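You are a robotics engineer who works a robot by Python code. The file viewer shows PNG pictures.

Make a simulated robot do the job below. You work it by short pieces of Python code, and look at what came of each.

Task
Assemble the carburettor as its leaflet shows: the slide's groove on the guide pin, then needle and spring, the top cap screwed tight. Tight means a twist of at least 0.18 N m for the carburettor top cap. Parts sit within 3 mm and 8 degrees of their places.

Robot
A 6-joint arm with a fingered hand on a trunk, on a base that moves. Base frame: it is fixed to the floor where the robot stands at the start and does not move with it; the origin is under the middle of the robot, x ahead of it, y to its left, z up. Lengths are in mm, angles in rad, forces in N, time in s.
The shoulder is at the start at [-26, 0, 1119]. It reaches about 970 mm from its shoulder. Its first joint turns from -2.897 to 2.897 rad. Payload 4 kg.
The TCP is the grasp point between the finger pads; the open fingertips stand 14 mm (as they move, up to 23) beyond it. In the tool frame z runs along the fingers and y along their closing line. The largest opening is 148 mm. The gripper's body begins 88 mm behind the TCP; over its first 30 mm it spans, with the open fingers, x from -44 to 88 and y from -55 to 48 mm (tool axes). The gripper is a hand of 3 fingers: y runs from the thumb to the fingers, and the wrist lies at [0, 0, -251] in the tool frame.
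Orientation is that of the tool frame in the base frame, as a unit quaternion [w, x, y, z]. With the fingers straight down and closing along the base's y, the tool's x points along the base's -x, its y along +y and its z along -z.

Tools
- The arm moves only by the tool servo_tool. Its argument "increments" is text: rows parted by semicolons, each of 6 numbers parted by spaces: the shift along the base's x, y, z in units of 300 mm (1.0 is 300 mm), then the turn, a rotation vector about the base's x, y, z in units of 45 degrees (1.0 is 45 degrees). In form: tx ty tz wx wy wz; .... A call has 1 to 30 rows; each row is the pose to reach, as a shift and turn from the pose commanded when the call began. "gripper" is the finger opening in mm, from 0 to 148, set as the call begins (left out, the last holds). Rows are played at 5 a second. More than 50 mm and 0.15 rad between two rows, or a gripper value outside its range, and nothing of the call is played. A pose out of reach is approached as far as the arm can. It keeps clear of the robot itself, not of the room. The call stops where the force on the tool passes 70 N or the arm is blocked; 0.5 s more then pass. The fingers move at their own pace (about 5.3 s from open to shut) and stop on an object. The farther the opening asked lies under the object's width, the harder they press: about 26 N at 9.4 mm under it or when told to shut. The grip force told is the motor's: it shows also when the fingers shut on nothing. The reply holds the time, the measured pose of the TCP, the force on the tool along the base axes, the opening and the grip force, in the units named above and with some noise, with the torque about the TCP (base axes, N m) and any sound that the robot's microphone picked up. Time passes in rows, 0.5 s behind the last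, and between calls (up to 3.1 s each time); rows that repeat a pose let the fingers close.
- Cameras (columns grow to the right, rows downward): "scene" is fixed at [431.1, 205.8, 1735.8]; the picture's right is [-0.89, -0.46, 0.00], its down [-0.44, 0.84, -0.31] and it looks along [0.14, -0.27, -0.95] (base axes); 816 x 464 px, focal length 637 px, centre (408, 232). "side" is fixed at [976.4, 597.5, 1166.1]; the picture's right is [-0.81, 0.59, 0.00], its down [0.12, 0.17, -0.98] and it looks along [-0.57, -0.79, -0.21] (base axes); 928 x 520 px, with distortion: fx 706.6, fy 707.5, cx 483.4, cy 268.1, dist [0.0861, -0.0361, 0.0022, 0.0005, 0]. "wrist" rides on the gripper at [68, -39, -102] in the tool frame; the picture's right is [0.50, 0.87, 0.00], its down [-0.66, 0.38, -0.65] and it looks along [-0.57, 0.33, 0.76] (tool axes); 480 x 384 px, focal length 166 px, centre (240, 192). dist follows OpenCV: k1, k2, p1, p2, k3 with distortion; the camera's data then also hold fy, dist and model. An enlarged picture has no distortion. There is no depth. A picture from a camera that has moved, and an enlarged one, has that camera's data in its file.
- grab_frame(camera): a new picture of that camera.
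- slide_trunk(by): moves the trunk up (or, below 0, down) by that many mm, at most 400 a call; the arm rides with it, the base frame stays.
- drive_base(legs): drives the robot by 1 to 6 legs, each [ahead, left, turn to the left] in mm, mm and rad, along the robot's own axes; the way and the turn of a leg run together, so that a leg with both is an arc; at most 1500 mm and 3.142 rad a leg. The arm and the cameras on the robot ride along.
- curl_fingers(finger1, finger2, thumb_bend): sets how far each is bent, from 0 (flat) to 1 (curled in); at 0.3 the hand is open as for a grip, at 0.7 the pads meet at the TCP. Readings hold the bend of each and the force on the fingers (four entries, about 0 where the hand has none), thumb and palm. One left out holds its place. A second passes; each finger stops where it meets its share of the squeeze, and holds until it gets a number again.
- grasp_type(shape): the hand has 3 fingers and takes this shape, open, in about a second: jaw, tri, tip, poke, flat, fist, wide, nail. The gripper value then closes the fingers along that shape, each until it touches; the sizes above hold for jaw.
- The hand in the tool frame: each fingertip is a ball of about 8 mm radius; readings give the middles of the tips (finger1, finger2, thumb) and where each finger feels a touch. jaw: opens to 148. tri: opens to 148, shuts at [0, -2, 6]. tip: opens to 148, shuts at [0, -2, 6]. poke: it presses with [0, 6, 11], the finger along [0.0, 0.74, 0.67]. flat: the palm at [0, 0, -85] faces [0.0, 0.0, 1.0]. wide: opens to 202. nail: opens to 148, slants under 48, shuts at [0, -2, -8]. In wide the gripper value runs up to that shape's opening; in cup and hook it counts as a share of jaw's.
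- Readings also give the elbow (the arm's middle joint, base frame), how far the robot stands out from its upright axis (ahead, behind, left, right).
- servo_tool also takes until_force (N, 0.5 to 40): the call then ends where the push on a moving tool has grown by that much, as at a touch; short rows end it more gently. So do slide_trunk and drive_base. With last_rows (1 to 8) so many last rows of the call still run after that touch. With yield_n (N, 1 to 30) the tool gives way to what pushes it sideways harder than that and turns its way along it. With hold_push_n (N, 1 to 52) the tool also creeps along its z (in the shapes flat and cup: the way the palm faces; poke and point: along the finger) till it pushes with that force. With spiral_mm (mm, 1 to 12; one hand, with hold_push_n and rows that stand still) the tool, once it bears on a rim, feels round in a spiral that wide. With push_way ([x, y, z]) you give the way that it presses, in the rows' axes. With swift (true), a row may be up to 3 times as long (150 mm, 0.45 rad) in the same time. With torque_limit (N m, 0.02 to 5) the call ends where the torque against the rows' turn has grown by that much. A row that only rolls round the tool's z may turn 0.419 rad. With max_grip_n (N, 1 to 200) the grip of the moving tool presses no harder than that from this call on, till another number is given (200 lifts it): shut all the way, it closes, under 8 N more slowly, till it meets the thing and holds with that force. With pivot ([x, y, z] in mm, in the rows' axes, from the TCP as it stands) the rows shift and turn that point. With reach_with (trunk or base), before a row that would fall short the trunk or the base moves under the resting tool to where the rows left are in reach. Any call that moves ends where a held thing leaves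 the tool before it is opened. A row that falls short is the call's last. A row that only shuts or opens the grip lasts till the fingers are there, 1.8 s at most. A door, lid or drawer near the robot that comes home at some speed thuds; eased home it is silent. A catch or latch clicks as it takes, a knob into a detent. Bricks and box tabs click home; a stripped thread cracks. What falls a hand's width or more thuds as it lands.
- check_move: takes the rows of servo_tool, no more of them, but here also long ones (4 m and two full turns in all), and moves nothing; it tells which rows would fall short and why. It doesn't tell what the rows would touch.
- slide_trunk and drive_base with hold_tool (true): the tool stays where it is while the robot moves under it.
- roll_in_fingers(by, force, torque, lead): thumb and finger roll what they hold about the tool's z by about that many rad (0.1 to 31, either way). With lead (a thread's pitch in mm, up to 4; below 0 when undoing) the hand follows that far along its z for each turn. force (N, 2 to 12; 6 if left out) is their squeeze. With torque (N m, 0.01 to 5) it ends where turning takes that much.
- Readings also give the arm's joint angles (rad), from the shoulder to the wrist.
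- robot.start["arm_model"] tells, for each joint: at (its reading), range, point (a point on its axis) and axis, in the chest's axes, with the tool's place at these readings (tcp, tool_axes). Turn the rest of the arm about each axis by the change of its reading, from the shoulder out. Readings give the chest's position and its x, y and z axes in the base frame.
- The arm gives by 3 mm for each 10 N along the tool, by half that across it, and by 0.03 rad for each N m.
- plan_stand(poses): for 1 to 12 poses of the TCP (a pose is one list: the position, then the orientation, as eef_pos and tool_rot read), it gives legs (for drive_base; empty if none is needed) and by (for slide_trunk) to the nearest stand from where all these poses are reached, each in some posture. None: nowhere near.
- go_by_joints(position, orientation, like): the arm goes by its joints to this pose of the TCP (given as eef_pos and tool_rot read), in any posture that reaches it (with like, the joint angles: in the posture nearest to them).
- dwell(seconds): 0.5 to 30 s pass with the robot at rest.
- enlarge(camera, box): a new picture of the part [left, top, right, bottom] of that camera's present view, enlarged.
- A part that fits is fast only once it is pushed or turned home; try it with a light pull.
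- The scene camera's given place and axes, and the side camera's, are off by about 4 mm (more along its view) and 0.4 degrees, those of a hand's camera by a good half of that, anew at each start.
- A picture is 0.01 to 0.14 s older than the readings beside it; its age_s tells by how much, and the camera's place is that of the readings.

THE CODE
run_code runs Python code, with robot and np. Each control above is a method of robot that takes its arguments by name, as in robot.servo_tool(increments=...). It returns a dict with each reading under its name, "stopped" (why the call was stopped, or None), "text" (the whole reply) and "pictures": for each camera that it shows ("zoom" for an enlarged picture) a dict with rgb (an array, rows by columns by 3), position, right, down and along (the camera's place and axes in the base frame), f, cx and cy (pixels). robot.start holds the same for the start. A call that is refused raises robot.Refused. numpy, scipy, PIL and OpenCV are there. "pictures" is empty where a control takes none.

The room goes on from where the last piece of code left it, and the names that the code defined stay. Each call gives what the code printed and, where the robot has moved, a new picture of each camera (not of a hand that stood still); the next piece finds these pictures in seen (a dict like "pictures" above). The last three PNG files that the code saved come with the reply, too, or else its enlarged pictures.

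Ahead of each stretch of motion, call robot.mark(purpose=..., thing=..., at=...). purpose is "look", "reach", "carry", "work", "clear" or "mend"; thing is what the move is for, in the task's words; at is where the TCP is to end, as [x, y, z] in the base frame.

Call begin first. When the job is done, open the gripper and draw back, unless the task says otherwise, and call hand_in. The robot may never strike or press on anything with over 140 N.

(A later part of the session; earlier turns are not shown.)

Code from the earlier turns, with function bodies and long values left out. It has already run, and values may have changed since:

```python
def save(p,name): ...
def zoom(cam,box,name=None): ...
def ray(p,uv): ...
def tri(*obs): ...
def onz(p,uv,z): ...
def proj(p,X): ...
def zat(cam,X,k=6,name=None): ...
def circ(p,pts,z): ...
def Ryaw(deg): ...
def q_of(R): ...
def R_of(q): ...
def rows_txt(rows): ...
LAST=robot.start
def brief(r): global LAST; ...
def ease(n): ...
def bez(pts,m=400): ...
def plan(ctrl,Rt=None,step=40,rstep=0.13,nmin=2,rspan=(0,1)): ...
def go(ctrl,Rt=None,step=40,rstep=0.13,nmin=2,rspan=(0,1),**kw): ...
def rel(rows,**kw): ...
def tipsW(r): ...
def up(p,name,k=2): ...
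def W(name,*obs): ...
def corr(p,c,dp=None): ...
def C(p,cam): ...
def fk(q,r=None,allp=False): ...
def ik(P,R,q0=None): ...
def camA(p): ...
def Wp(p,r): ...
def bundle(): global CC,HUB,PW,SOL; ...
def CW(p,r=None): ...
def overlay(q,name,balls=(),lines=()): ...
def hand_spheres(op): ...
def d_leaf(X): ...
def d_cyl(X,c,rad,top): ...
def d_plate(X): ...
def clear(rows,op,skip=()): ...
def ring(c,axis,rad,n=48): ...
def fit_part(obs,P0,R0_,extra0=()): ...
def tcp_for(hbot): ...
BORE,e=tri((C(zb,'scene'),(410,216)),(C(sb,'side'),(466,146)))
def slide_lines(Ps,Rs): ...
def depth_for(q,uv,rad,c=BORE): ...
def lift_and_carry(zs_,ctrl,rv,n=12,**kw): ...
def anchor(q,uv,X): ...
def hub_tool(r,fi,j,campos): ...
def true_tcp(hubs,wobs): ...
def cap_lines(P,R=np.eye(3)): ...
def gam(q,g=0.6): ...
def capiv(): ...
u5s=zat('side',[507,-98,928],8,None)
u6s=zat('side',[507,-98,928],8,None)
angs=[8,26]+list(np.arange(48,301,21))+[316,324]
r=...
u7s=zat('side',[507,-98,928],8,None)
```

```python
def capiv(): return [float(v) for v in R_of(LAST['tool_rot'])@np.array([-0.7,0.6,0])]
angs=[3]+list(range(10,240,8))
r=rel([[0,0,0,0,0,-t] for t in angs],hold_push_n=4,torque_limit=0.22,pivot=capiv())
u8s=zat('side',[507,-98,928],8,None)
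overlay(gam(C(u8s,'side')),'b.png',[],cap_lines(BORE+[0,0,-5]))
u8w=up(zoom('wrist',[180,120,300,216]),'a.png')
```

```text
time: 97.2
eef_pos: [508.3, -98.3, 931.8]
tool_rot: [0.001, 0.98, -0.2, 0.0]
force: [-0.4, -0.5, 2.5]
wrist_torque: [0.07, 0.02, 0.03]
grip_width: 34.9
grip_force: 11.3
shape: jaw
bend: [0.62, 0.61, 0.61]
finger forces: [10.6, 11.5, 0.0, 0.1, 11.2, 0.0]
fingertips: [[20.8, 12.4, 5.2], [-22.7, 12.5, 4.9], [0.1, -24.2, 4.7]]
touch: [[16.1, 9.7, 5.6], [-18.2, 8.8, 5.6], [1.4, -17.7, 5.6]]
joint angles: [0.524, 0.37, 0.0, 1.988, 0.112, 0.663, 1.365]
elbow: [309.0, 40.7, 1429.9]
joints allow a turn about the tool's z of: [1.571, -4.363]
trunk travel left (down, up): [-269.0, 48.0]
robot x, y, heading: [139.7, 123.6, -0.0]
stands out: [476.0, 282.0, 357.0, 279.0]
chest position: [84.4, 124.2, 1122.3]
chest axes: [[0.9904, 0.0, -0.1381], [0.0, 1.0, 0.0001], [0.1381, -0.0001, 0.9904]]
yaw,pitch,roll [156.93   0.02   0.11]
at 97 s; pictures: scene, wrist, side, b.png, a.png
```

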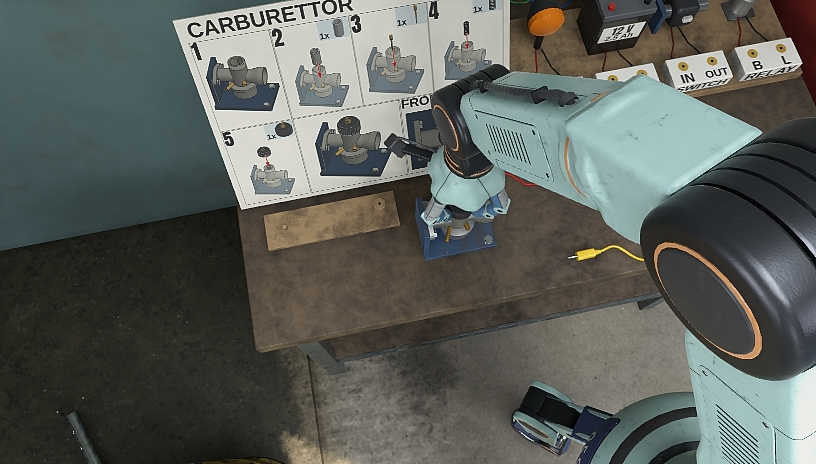

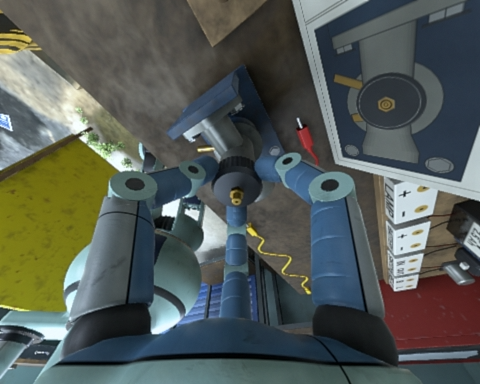

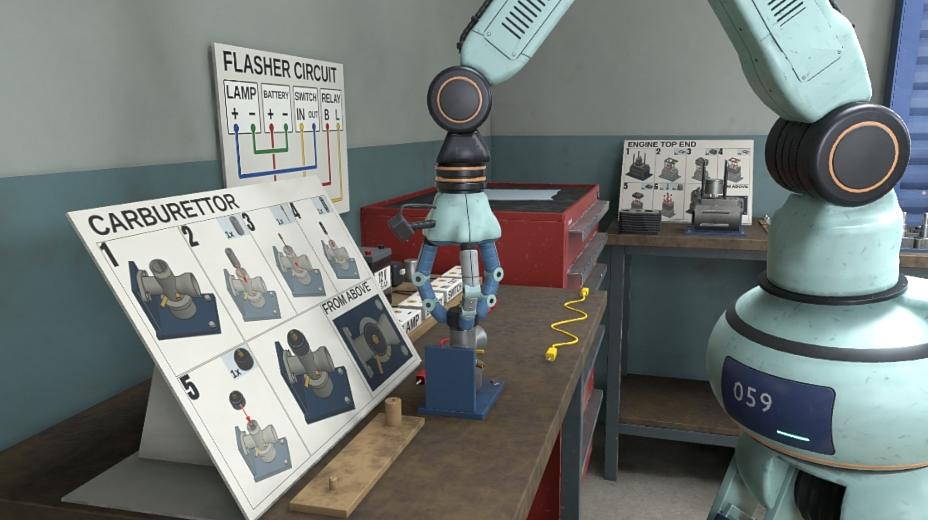

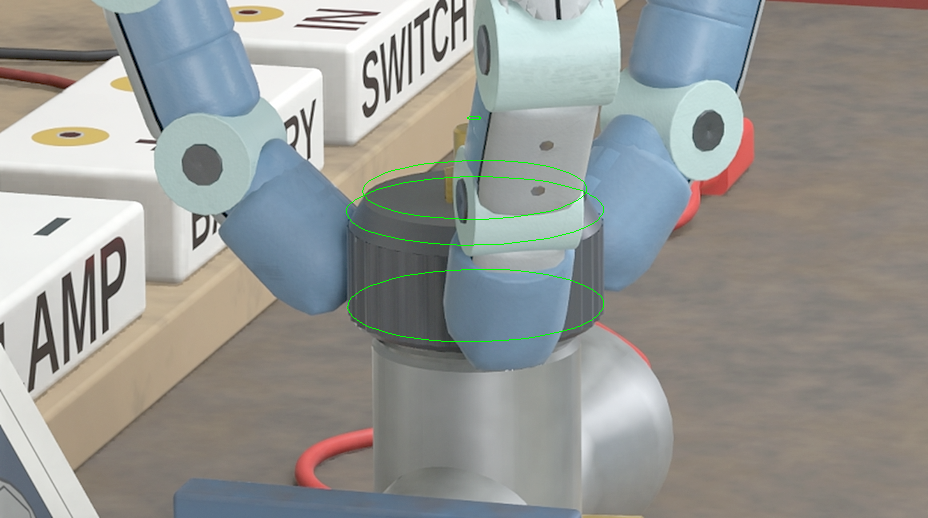

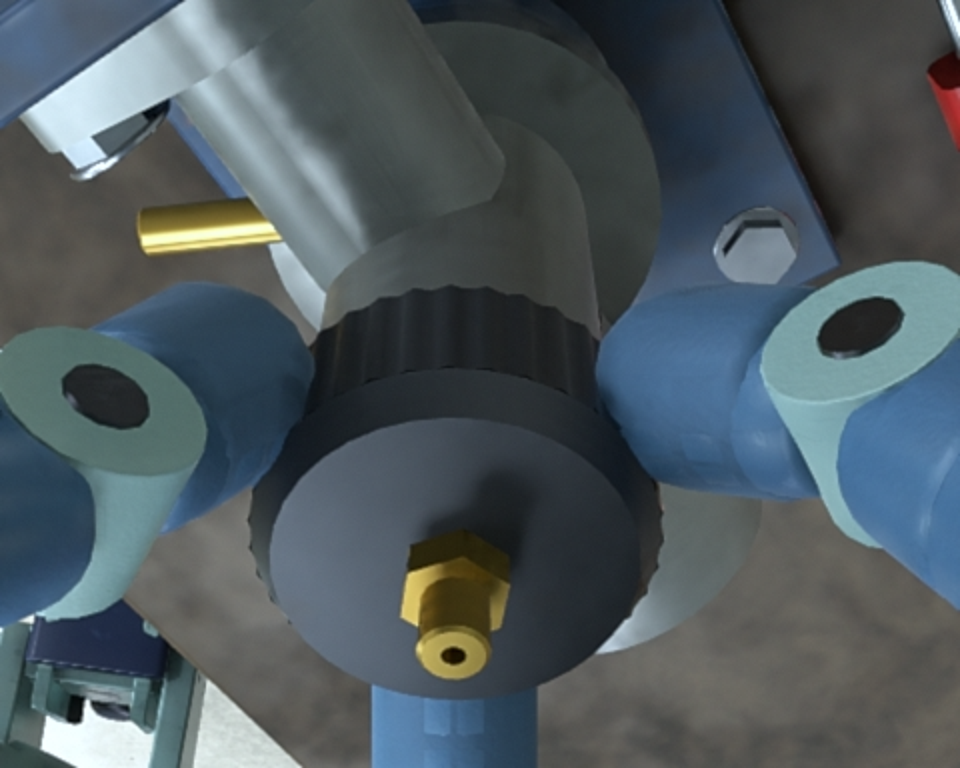

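```python
angs=[3]+list(range(10,91,8))
r=rel([[0,0,0,0,0,-t] for t in angs],hold_push_n=4,torque_limit=0.22,pivot=capiv())
u9s=zat('side',[507,-98,928],8,None)
overlay(gam(C(u9s,'side')),'b.png',[],cap_lines(BORE+[0,0,-5]))
u9w=up(zoom('wrist',[180,120,300,216]),'a.png')
```

```text
time: 100.0
eef_pos: [506.9, -99.1, 930.6]
tool_rot: [0.0, -0.551, 0.834, -0.001]
force: [-1.6, 1.7, 3.0]
wrist_torque: [0.04, -0.02, 0.02]
grip_width: 35.0
grip_force: 12.5
shape: jaw
bend: [0.62, 0.61, 0.61]
finger forces: [10.6, 11.6, 0.0, 0.1, 11.5, 0.1]
fingertips: [[20.8, 12.4, 5.2], [-21.6, 13.3, 4.9], [0.1, -24.2, 4.7]]
touch: [[16.4, 10.4, 4.8], [-18.8, 9.1, 4.5], [0.5, -18.8, 4.8]]
joint angles: [0.527, 0.372, 0.0, 1.988, 0.115, 0.663, 2.93]
elbow: [305.7, 37.1, 1433.0]
joints allow a turn about the tool's z of: [0.0, -5.934]
trunk travel left (down, up): [-269.0, 48.0]
robot x, y, heading: [139.7, 123.6, -0.0]
stands out: [433.0, 282.0, 358.0, 330.0]
chest position: [84.2, 124.4, 1122.2]
chest axes: [[0.9904, 0.0, -0.1379], [0.0, 1.0, -0.0002], [0.1379, 0.0002, 0.9904]]
yaw,pitch,roll [66.9   0.06 -0.1 ]
at 100 s; pictures: scene, wrist, side, b.png, a.png
```

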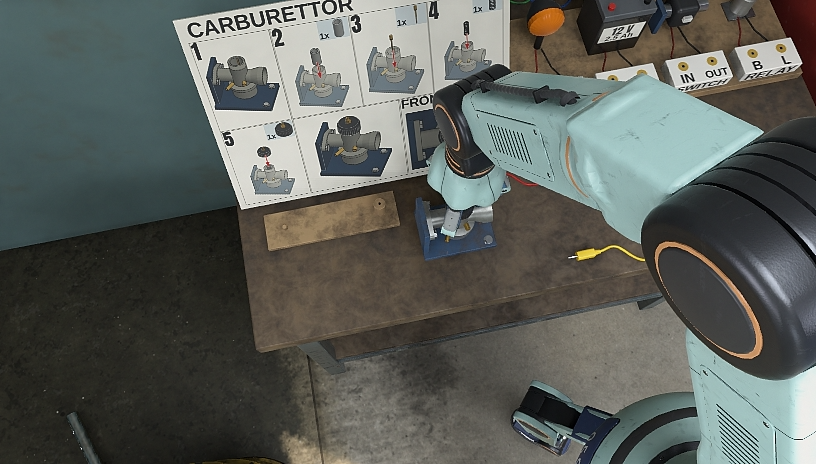

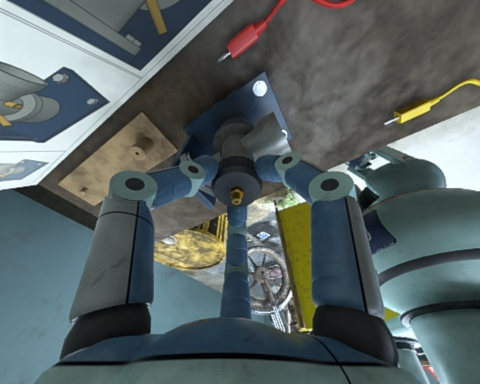

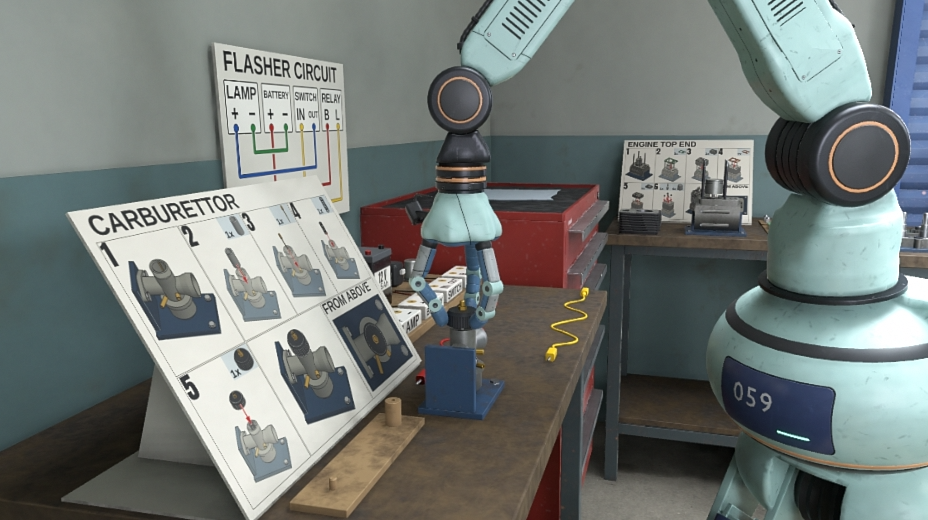

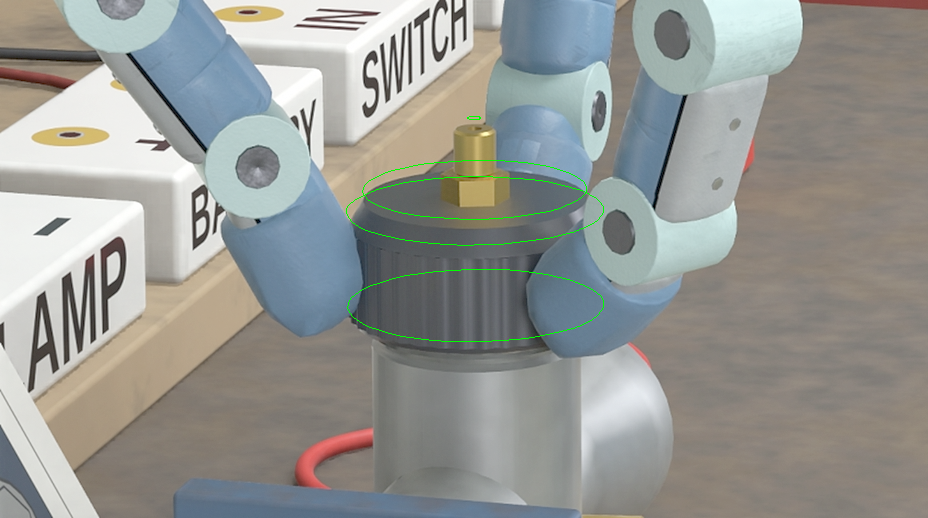

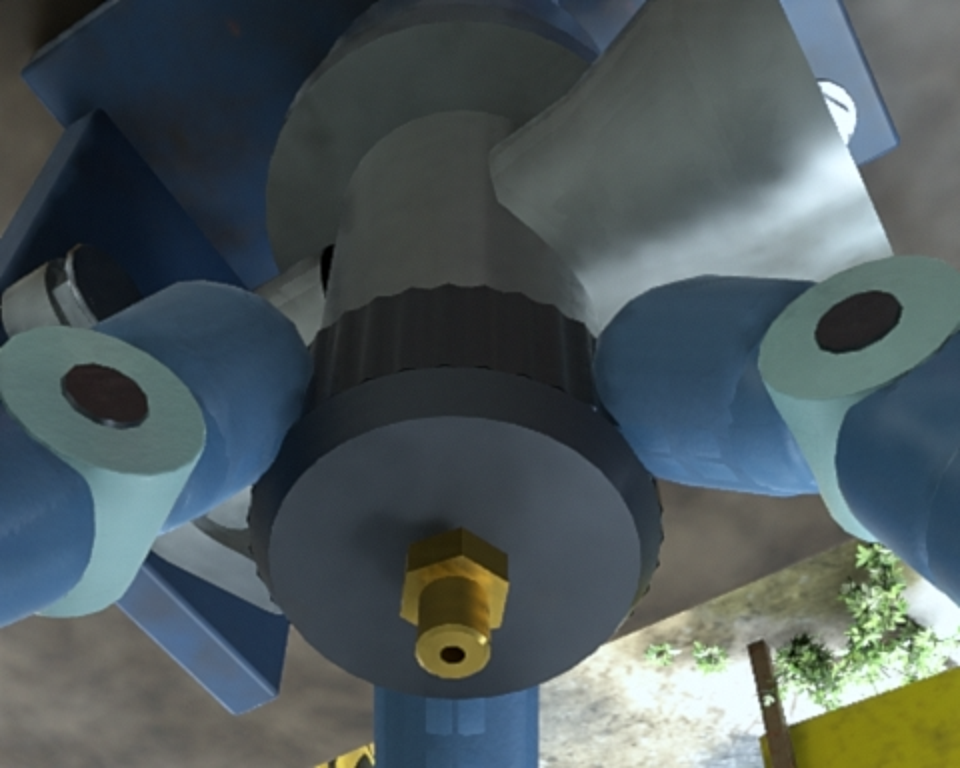

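```python
def rewind(dx=0,dy=0,dz=1.5):
    angs=[8,26]+list(np.arange(48,301,21))+[316,324]
    r=rel([[0,0,0,0,0,0]]+[[*(min(1,t/100)*np.array([dx,dy,dz])),0,0,t] for t in angs],gripper=52,pivot=capiv())
    if not r['stopped']: r=rel([[0,0,0]],gripper=0,max_grip_n=12)
    return r
def screw():
    angs=[4]+list(np.linspace(13,324,29))
    return rel([[0,0,0,0,0,-t] for t in angs],hold_push_n=4,torque_limit=0.2,pivot=capiv())
def capshots():
    overlay(gam(C(zat('side',[507,-98,928],8,None),'side')),'b.png',[],cap_lines(BORE+[0,0,-5]));return up(zoom('wrist',[180,120,300,216]),'a.png')
r=rewind(-0.2,0.2,1.8)
if not r['stopped']: r=screw()
v1=capshots()
```

```text
time: 104.6
eef_pos: [506.8, -98.0, 931.1]
tool_rot: [0.002, -0.267, 0.964, 0.001]
force: [0.5, 0.7, 0.4]
wrist_torque: [0.02, 0.01, 0.03]
grip_width: 53.5
grip_force: 0.1
shape: jaw
bend: [0.56, 0.56, 0.56]
finger forces: [0.0, 0.0, 0.0, 0.0, 0.0, 0.0]
fingertips: [[28.7, 17.1, 5.5], [-31.0, 17.5, 4.5], [-0.3, -33.7, 5.8]]
joint angles: [0.531, 0.37, 0.0, 1.99, 0.119, 0.665, -2.73]
elbow: [308.9, 38.5, 1432.5]
joints allow a turn about the tool's z of: [5.76, -0.175]
trunk travel left (down, up): [-269.0, 48.0]
robot x, y, heading: [139.7, 123.6, -0.0]
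stands out: [428.0, 282.0, 357.0, 320.0]
chest position: [84.5, 124.2, 1122.3]
chest axes: [[0.9904, 0.0, -0.1382], [0.0001, 1.0, 0.0], [0.1382, 0.0, 0.9904]]
yaw,pitch,roll [30.96 -0.25  0.05]
time: 106.2
eef_pos: [506.9, -98.1, 930.9]
tool_rot: [0.002, -0.265, 0.964, 0.0]
force: [1.0, -0.7, -0.1]
mean force: [-0.14, -0.49, 0.04]
wrist_torque: [-0.03, 0.0, 0.03]
grip_width: 35.6
grip_force: 8.6
shape: jaw
bend: [0.61, 0.6, 0.61]
finger forces: [6.8, 6.7, 0.1, 0.1, 7.1, 0.0]
fingertips: [[21.7, 11.3, 4.9], [-22.2, 13.0, 5.2], [0.2, -23.3, 5.8]]
touch: [[16.0, 11.1, 5.0], [-17.8, 9.8, 4.5], [-0.1, -18.3, 5.8]]
joint angles: [0.531, 0.37, 0.0, 1.99, 0.119, 0.663, -2.726]
elbow: [308.9, 38.5, 1432.5]
joints allow a turn about the tool's z of: [5.76, -0.175]
trunk travel left (down, up): [-269.0, 48.0]
robot x, y, heading: [139.7, 123.6, -0.0]
stands out: [428.0, 282.0, 357.0, 320.0]
chest position: [84.5, 124.2, 1122.3]
chest axes: [[0.9904, -0.0001, -0.1382], [0.0001, 1.0, 0.0001], [0.1382, -0.0001, 0.9904]]
yaw,pitch,roll [30.74 -0.22 -0.06]
time: 112.6
eef_pos: [508.6, -99.5, 929.3]
tool_rot: [0.003, -0.55, 0.835, -0.001]
force: [0.4, -1.3, 3.5]
wrist_torque: [-0.06, -0.02, 0.03]
grip_width: 36.8
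grip_force: 11.8
shape: jaw
bend: [0.62, 0.61, 0.61]
finger forces: [11.0, 11.3, 0.1, 0.0, 10.5, 0.1]
fingertips: [[21.7, 11.3, 4.9], [-22.2, 13.0, 5.2], [-0.7, -22.4, 4.7]]
touch: [[16.3, 11.1, 4.8], [-17.9, 10.6, 4.7], [0.4, -18.1, 4.5]]
joint angles: [0.529, 0.375, 0.0, 1.988, 0.117, 0.658, 2.929]
elbow: [306.8, 39.0, 1431.1]
joints allow a turn about the tool's z of: [0.0, -5.934]
trunk travel left (down, up): [-269.0, 48.0]
robot x, y, heading: [139.6, 123.6, -0.0]
stands out: [434.0, 282.0, 357.0, 331.0]
chest position: [84.3, 124.3, 1122.2]
chest axes: [[0.9904, -0.0001, -0.138], [0.0001, 1.0, -0.0001], [0.138, 0.0001, 0.9904]]
yaw,pitch,roll [66.74 -0.22 -0.28]
at 113 s; pictures: scene, wrist, side, b.png, a.png
```

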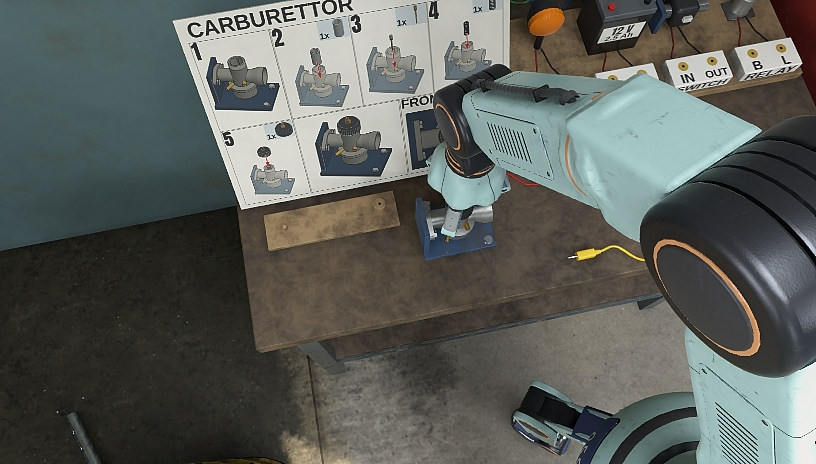

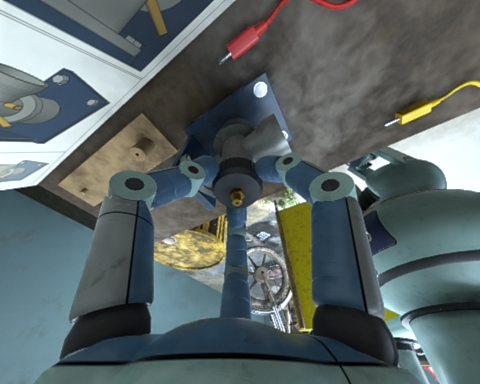

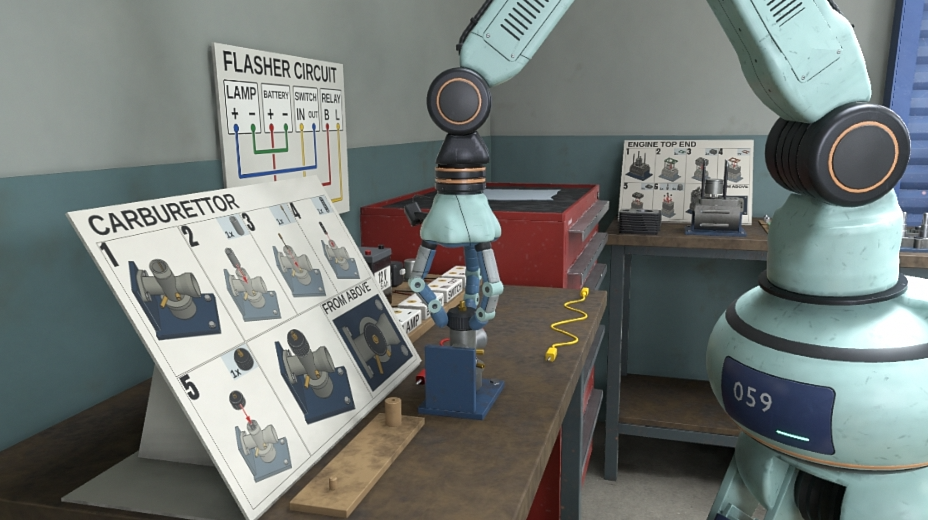

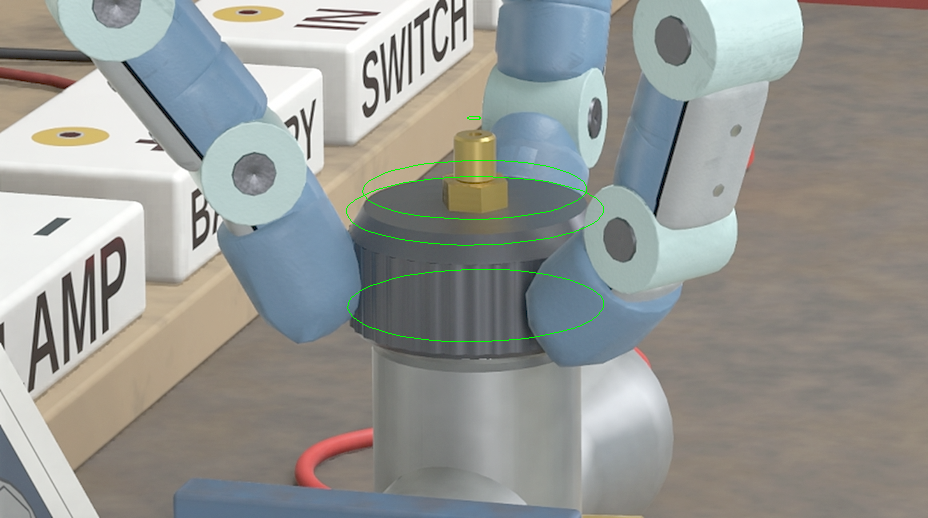

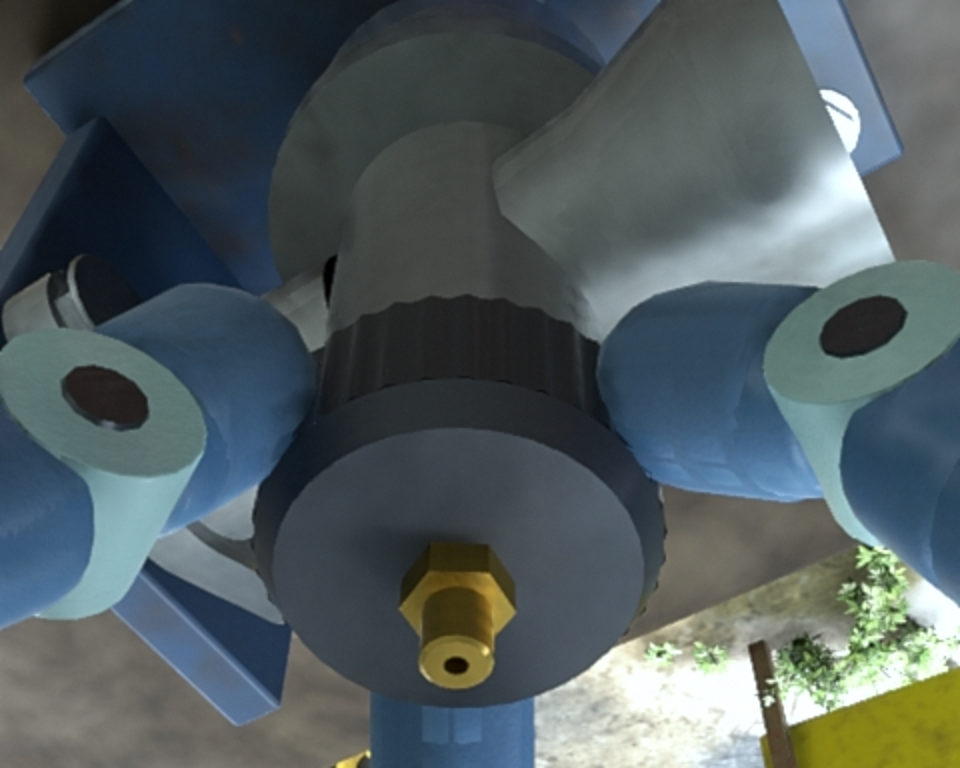

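```python
r=rewind(0,0,2.0)
if not r['stopped']:
    angs=[3]+list(np.arange(1,30)*6.5+3)
    r=rel([[0,0,0,0,0,-t] for t in angs],hold_push_n=4,torque_limit=0.22,pivot=capiv())
v2=capshots()
```

```text
time: 117.3
eef_pos: [506.1, -98.7, 930.9]
tool_rot: [-0.001, -0.266, 0.964, 0.002]
force: [-0.1, -1.2, -0.3]
wrist_torque: [0.02, 0.0, 0.0]
grip_width: 53.4
grip_force: 0.0
shape: jaw
bend: [0.56, 0.56, 0.55]
finger forces: [0.0, 0.1, 0.1, 0.1, 0.0, 0.1]
fingertips: [[28.0, 16.8, 5.1], [-29.1, 15.9, 5.9], [0.4, -33.7, 5.1]]
joint angles: [0.529, 0.374, 0.0, 1.986, 0.112, 0.668, -2.723]
elbow: [305.3, 36.4, 1430.2]
joints allow a turn about the tool's z of: [5.76, -0.175]
trunk travel left (down, up): [-269.0, 48.0]
robot x, y, heading: [139.7, 123.6, -0.0]
stands out: [429.0, 282.0, 357.0, 320.0]
chest position: [84.5, 124.2, 1122.3]
chest axes: [[0.9904, 0.0, -0.1382], [0.0, 1.0, 0.0001], [0.1382, -0.0001, 0.9904]]
yaw,pitch,roll [30.85  0.05  0.25]
time: 118.6
eef_pos: [506.3, -98.5, 930.8]
tool_rot: [-0.001, -0.264, 0.965, 0.001]
force: [0.3, 1.5, -0.3]
mean force: [0.05, 0.35, 0.22]
wrist_torque: [0.0, -0.01, -0.05]
grip_width: 32.5
grip_force: 7.9
shape: jaw
bend: [0.61, 0.6, 0.61]
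finger forces: [7.0, 8.3, 0.1, 0.0, 7.9, 0.0]
fingertips: [[21.0, 13.7, 6.6], [-22.3, 14.0, 5.9], [-0.1, -23.7, 5.8]]
touch: [[16.4, 9.4, 5.9], [-16.9, 10.2, 6.1], [-1.3, -18.9, 6.5]]
joint angles: [0.529, 0.374, 0.0, 1.986, 0.113, 0.667, -2.719]
elbow: [305.3, 36.4, 1430.2]
joints allow a turn about the tool's z of: [5.76, -0.175]
trunk travel left (down, up): [-269.0, 48.0]
robot x, y, heading: [139.7, 123.6, -0.0]
stands out: [429.0, 282.0, 357.0, 320.0]
chest position: [84.6, 124.2, 1122.3]
chest axes: [[0.9904, 0.0, -0.1383], [0.0, 1.0, 0.0], [0.1383, 0.0, 0.9904]]
yaw,pitch,roll [30.6   0.08  0.14]
time: 125.0
eef_pos: [506.8, -96.9, 928.4]
tool_rot: [0.002, 0.986, 0.168, -0.001]
force: [-0.1, -0.5, 3.6]
wrist_torque: [0.01, 0.02, 0.03]
grip_width: 33.1
grip_force: 12.2
shape: jaw
bend: [0.62, 0.61, 0.61]
finger forces: [10.4, 12.1, 0.1, 0.0, 11.4, 0.1]
fingertips: [[21.1, 12.7, 4.8], [-22.3, 14.0, 5.9], [-0.1, -23.7, 5.8]]
touch: [[16.7, 8.6, 4.3], [-16.9, 11.0, 6.3], [-0.9, -17.8, 5.7]]
joint angles: [0.522, 0.375, 0.0, 1.99, 0.108, 0.658, 0.63]
elbow: [304.8, 41.0, 1429.1]
joints allow a turn about the tool's z of: [2.269, -3.491]
trunk travel left (down, up): [-269.0, 48.0]
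robot x, y, heading: [139.7, 123.6, -0.0]
stands out: [445.0, 282.0, 357.0, 278.0]
chest position: [84.4, 124.3, 1122.2]
chest axes: [[0.9904, -0.0001, -0.1381], [0.0001, 1.0, 0.0], [0.1381, 0.0, 0.9904]]
yaw,pitch,roll [-160.66   -0.15    0.21]
at 125 s; pictures: scene, wrist, side, b.png, a.png
```

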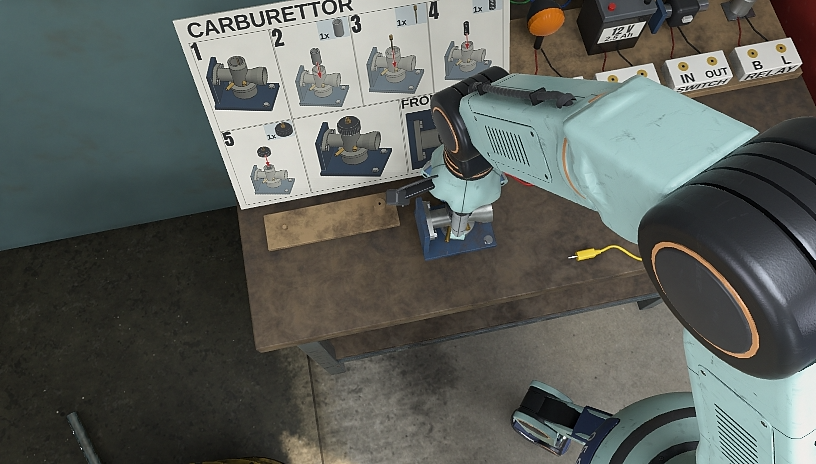

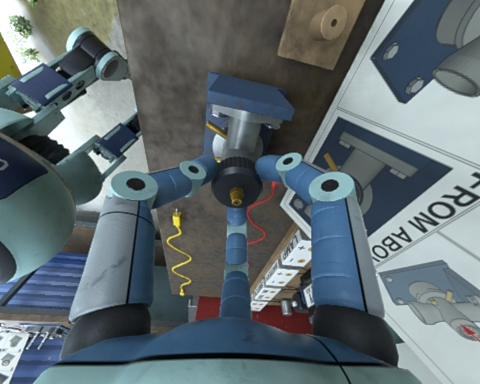

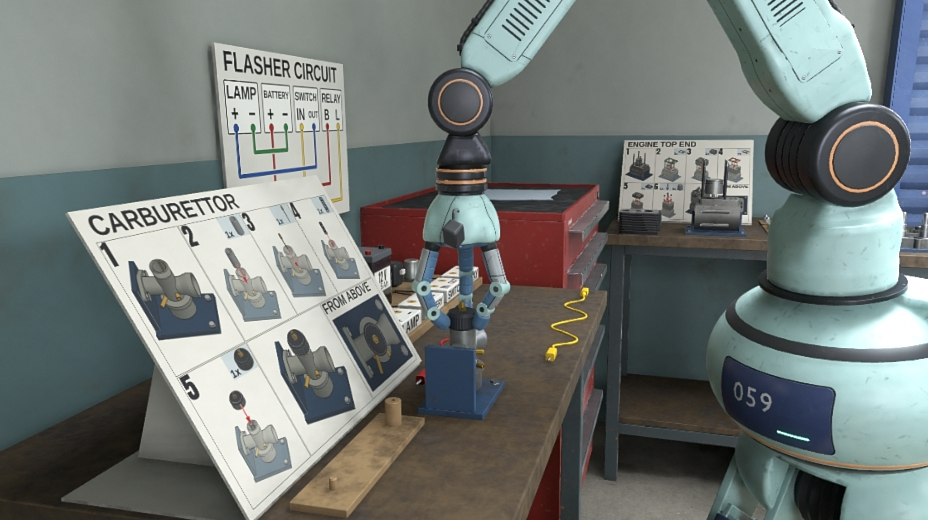

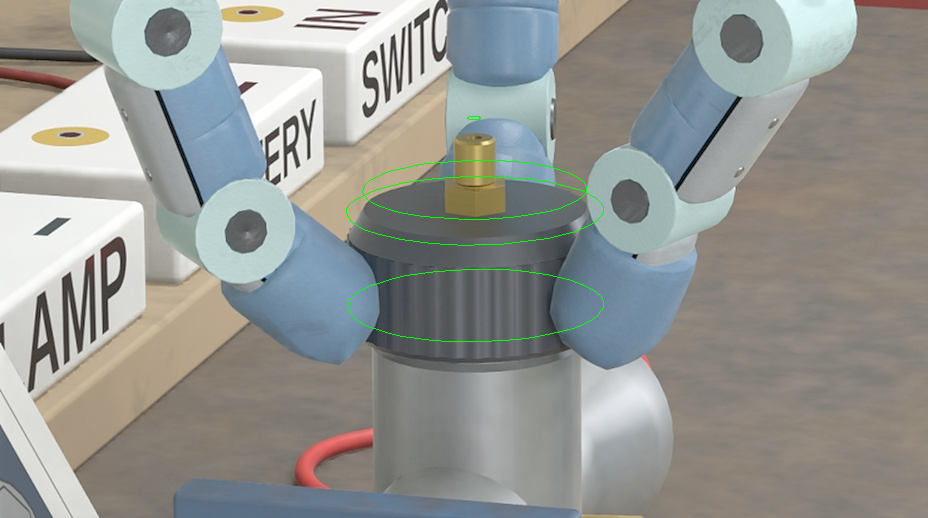

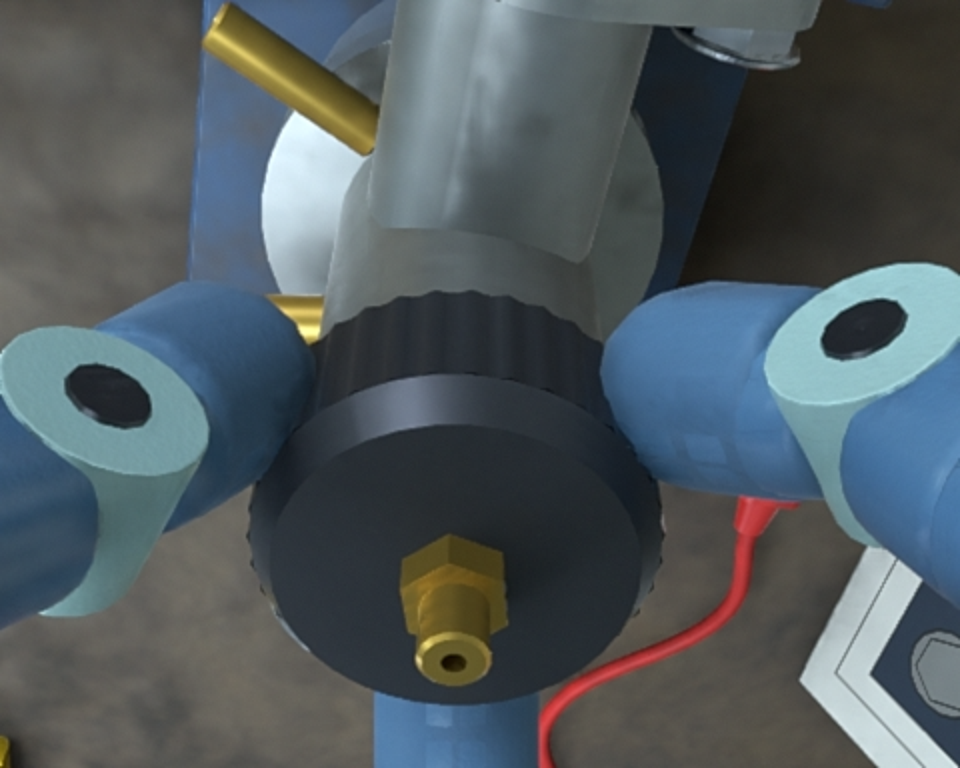

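```python
angs=[3]+list(np.linspace(11,131,16))
r=rel([[0,0,0,0,0,-t] for t in angs],hold_push_n=4,torque_limit=0.22,pivot=capiv())
v3=capshots()
```

```text
time: 129.0
eef_pos: [507.2, -98.2, 927.1]
tool_rot: [-0.001, -0.561, 0.828, 0.001]
force: [0.2, -0.4, 4.9]
wrist_torque: [-0.01, -0.02, 0.02]
grip_width: 33.0
grip_force: 12.5
shape: jaw
bend: [0.61, 0.61, 0.61]
finger forces: [10.7, 11.6, 0.0, 0.0, 11.3, 0.0]
fingertips: [[20.9, 11.4, 4.9], [-22.3, 14.0, 5.9], [-0.1, -23.7, 5.8]]
touch: [[16.5, 9.0, 5.3], [-17.3, 10.7, 6.0], [-1.6, -19.6, 6.2]]
joint angles: [0.527, 0.379, 0.0, 1.986, 0.113, 0.661, 2.911]
elbow: [309.4, 37.3, 1431.1]
joints allow a turn about the tool's z of: [0.0, -5.934]
trunk travel left (down, up): [-269.0, 48.0]
robot x, y, heading: [139.7, 123.6, -0.0]
stands out: [434.0, 282.0, 358.0, 330.0]
chest position: [84.3, 124.4, 1122.3]
chest axes: [[0.9904, 0.0, -0.138], [0.0, 1.0, -0.0001], [0.138, 0.0001, 0.9904]]
yaw,pitch,roll [68.24  0.03  0.16]
at 129 s; pictures: scene, wrist, side, b.png, a.png
```

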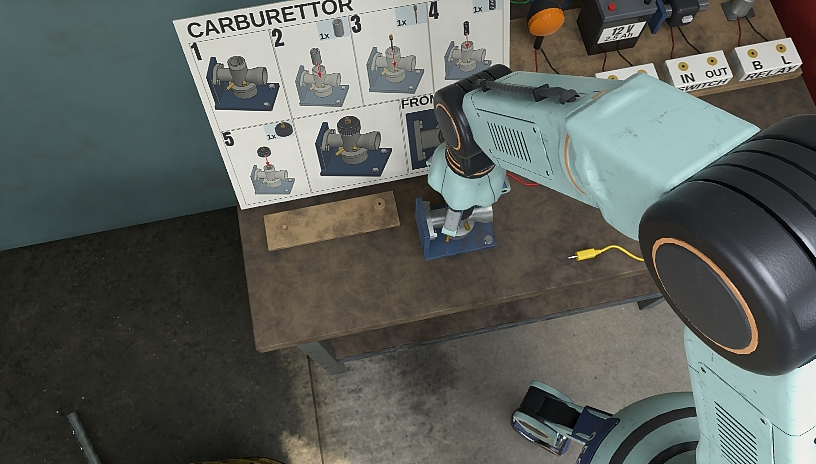

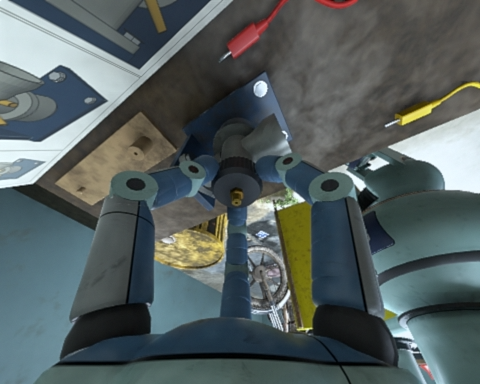

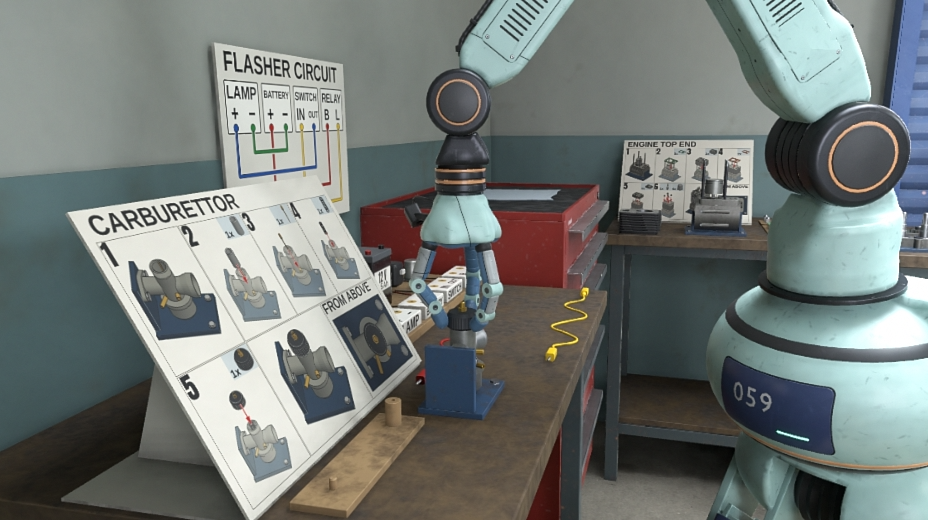

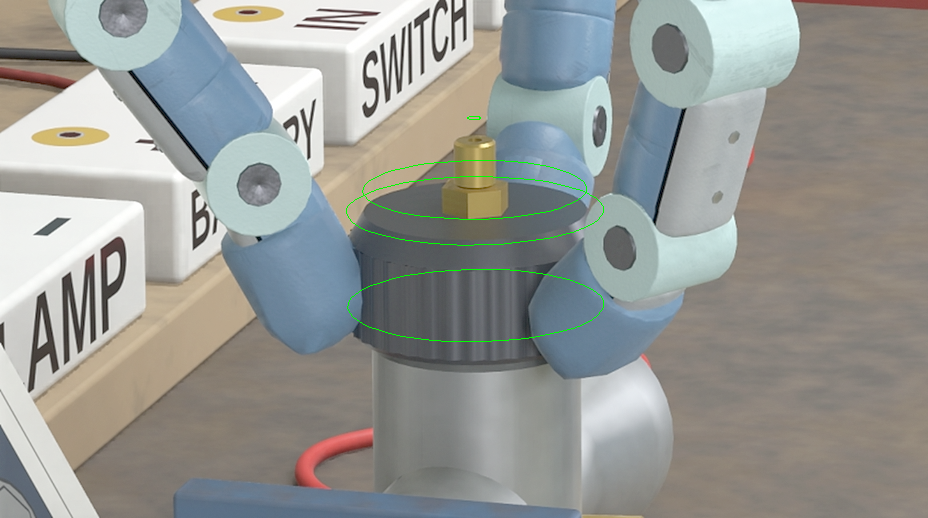

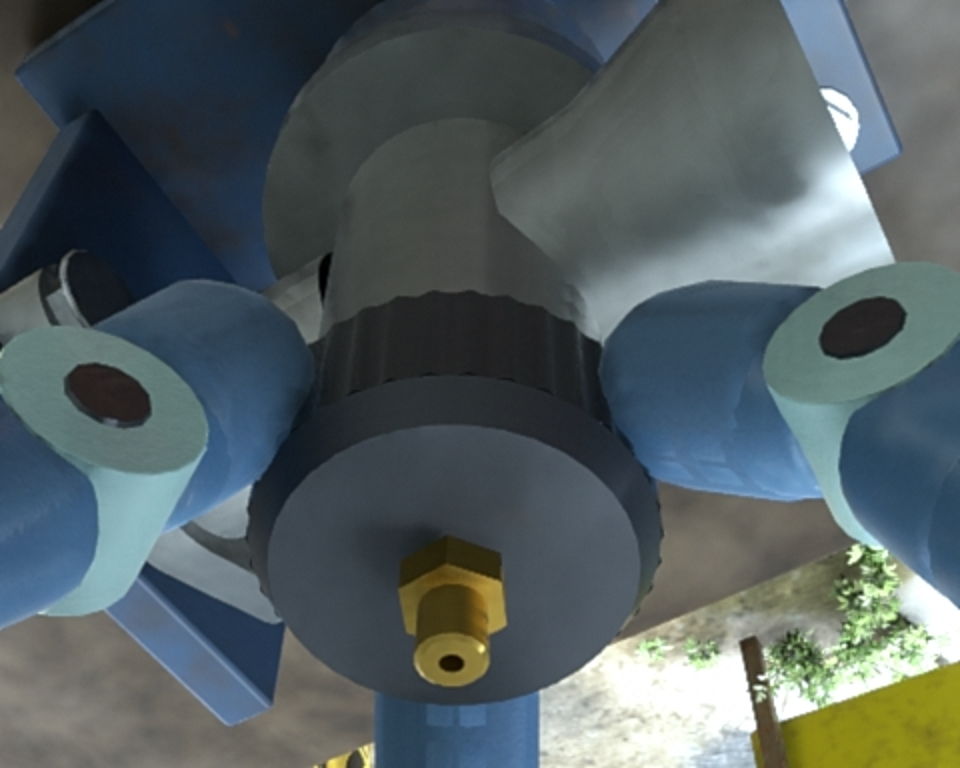

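```python
r=rewind(0,0,2.0)
if not r['stopped']:
    angs=[3]+list(np.arange(1,30)*7.5+3)
    r=rel([[0,0,0,0,0,-t] for t in angs],hold_push_n=4,torque_limit=0.22,pivot=capiv())
v4=capshots()
```

```text
time: 134.1
eef_pos: [506.6, -98.8, 929.0]
tool_rot: [-0.001, -0.279, 0.96, 0.002]
force: [0.1, -0.5, -0.8]
wrist_torque: [0.01, 0.03, -0.04]
grip_width: 52.0
grip_force: 0.1
shape: jaw
bend: [0.56, 0.56, 0.56]
finger forces: [0.0, 0.0, 0.0, 0.0, 0.1, 0.0]
fingertips: [[29.7, 16.4, 5.9], [-30.2, 16.4, 6.1], [-0.4, -33.8, 5.7]]
joint angles: [0.529, 0.375, 0.0, 1.99, 0.117, 0.663, -2.754]
elbow: [305.2, 38.0, 1431.3]
joints allow a turn about the tool's z of: [5.76, -0.175]
trunk travel left (down, up): [-269.0, 48.0]
robot x, y, heading: [139.7, 123.6, -0.0]
stands out: [428.0, 282.0, 357.0, 321.0]
chest position: [84.5, 124.2, 1122.3]
chest axes: [[0.9904, -0.0001, -0.1382], [0.0001, 1.0, 0.0], [0.1382, 0.0, 0.9904]]
yaw,pitch,roll [32.41  0.05  0.25]
time: 135.4
eef_pos: [506.8, -98.9, 928.7]
tool_rot: [-0.001, -0.278, 0.961, 0.002]
force: [0.7, 0.3, -0.6]
mean force: [0.28, -0.09, 0.38]
wrist_torque: [-0.04, 0.03, -0.01]
grip_width: 33.6
grip_force: 8.2
shape: jaw
bend: [0.62, 0.61, 0.61]
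finger forces: [6.2, 7.9, 0.0, 0.1, 7.5, 0.0]
fingertips: [[20.2, 12.4, 4.6], [-21.9, 12.7, 6.2], [0.5, -23.3, 6.1]]
touch: [[16.0, 8.5, 4.0], [-17.8, 10.9, 6.1], [-0.6, -19.1, 6.2]]
joint angles: [0.529, 0.375, 0.0, 1.99, 0.117, 0.661, -2.751]
elbow: [304.9, 37.6, 1426.4]
joints allow a turn about the tool's z of: [5.76, -0.175]
trunk travel left (down, up): [-269.0, 48.0]
robot x, y, heading: [139.7, 123.6, -0.0]
stands out: [428.0, 282.0, 357.0, 321.0]
chest position: [84.7, 124.2, 1122.3]
chest axes: [[0.9904, 0.0, -0.1383], [0.0, 1.0, 0.0], [0.1383, 0.0, 0.9904]]
yaw,pitch,roll [32.27  0.05  0.25]
time: 141.8
eef_pos: [508.6, -98.2, 927.2]
tool_rot: [0.002, 0.997, -0.071, -0.001]
force: [-1.7, -0.1, 4.6]
wrist_torque: [0.01, 0.0, 0.14]
grip_width: 34.0
grip_force: 11.5
shape: jaw
bend: [0.62, 0.61, 0.61]
finger forces: [11.5, 11.8, 0.0, 0.0, 12.8, 0.0]
fingertips: [[21.8, 11.3, 5.2], [-21.8, 13.3, 6.1], [0.5, -23.3, 6.1]]
touch: [[16.8, 9.2, 4.8], [-16.5, 10.3, 6.0], [0.3, -19.2, 6.0]]
joint angles: [0.522, 0.38, 0.0, 1.988, 0.105, 0.656, 1.114]
elbow: [309.6, 36.4, 1424.3]
joints allow a turn about the tool's z of: [1.92, -4.014]
trunk travel left (down, up): [-269.0, 48.0]
robot x, y, heading: [139.6, 123.6, -0.0]
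stands out: [469.0, 282.0, 358.0, 278.0]
chest position: [84.2, 124.3, 1122.3]
chest axes: [[0.9904, -0.0001, -0.1379], [0.0001, 1.0, -0.0001], [0.1379, 0.0001, 0.9904]]
yaw,pitch,roll [171.85  -0.1    0.24]
at 142 s; pictures: scene, wrist, side, b.png, a.png
```

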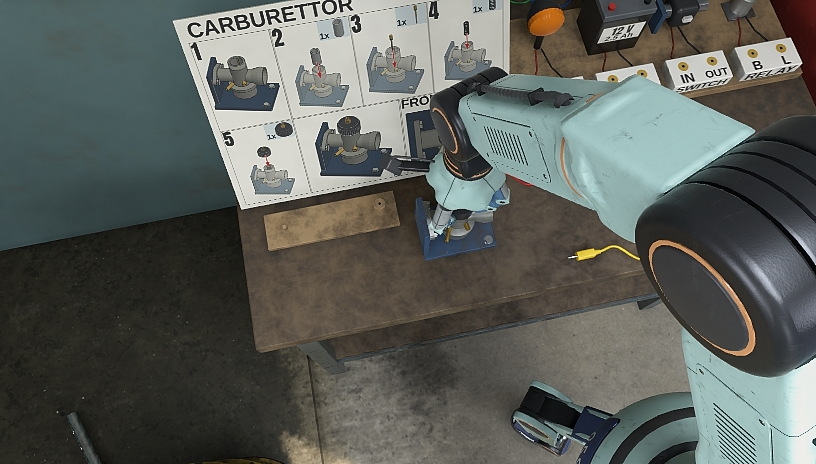

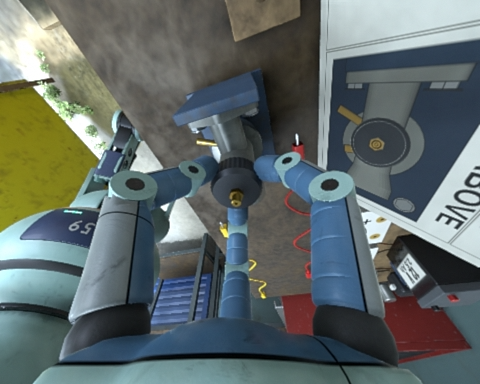

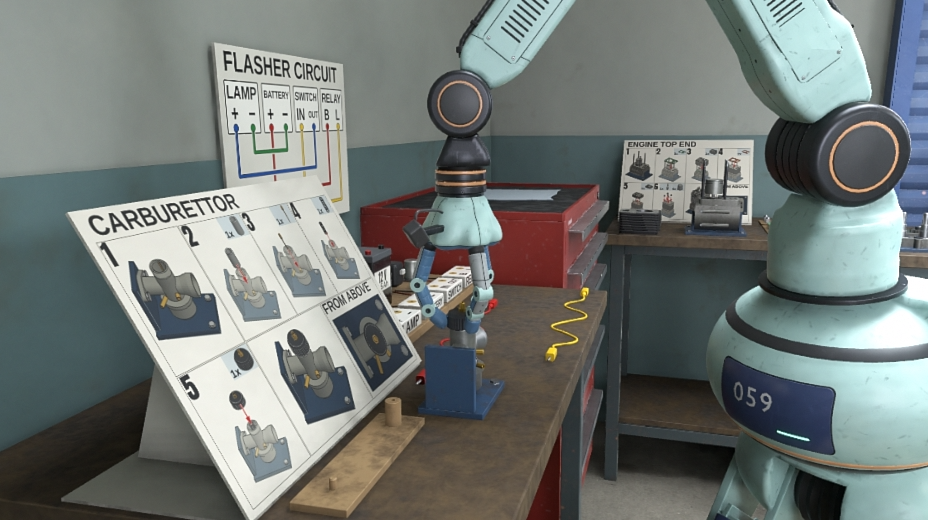

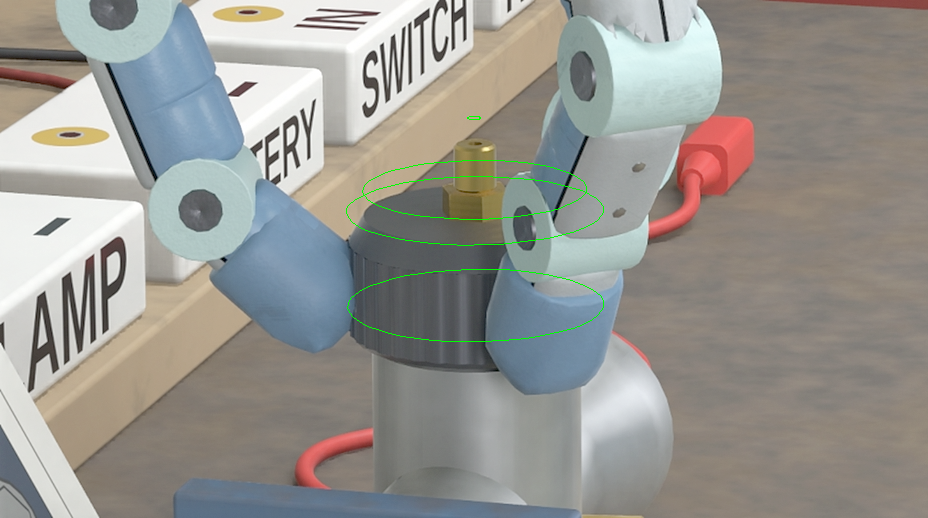

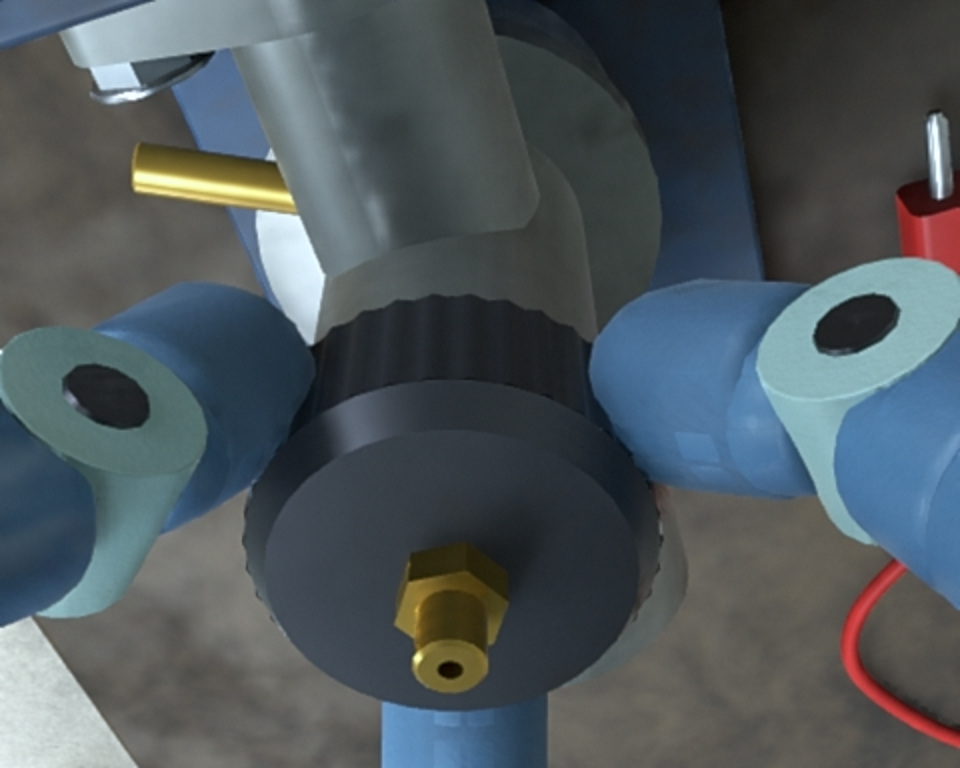

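```python
r=rel([[0,0,0,0,0,-t] for t in np.arange(1,25)*2.5],hold_push_n=4,torque_limit=0.14,pivot=capiv(),max_grip_n=15)
v5=capshots()
```

```text
time: 146.5
eef_pos: [508.6, -98.7, 927.3]
tool_rot: [-0.001, 0.944, -0.329, -0.002]
force: [-0.8, 0.0, 0.9]
wrist_torque: [0.02, 0.01, 0.29]
grip_width: 34.0
grip_force: 14.7
shape: jaw
bend: [0.62, 0.61, 0.61]
finger forces: [12.8, 14.5, 0.0, 0.1, 14.8, 0.0]
fingertips: [[19.6, 11.8, 4.8], [-21.8, 13.3, 6.1], [0.5, -23.3, 6.1]]
touch: [[16.6, 8.7, 5.2], [-17.2, 10.0, 6.5], [-0.7, -18.9, 5.8]]
joint angles: [0.525, 0.382, 0.0, 1.986, 0.113, 0.66, 1.63]
elbow: [308.4, 34.0, 1430.1]
joints allow a turn about the tool's z of: [1.396, -4.538]
trunk travel left (down, up): [-269.0, 48.0]
robot x, y, heading: [139.7, 123.6, -0.0]
stands out: [477.0, 282.0, 357.0, 286.0]
chest position: [84.5, 124.2, 1122.2]
chest axes: [[0.9904, 0.0, -0.1382], [0.0001, 1.0, 0.0], [0.1382, 0.0, 0.9904]]
stopped in row 13: the torque grew by the amount asked; the commanded pose is now the measured one
yaw,pitch,roll [141.57  -0.25  -0.03]
at 146 s; pictures: scene, wrist, side, b.png, a.png
```

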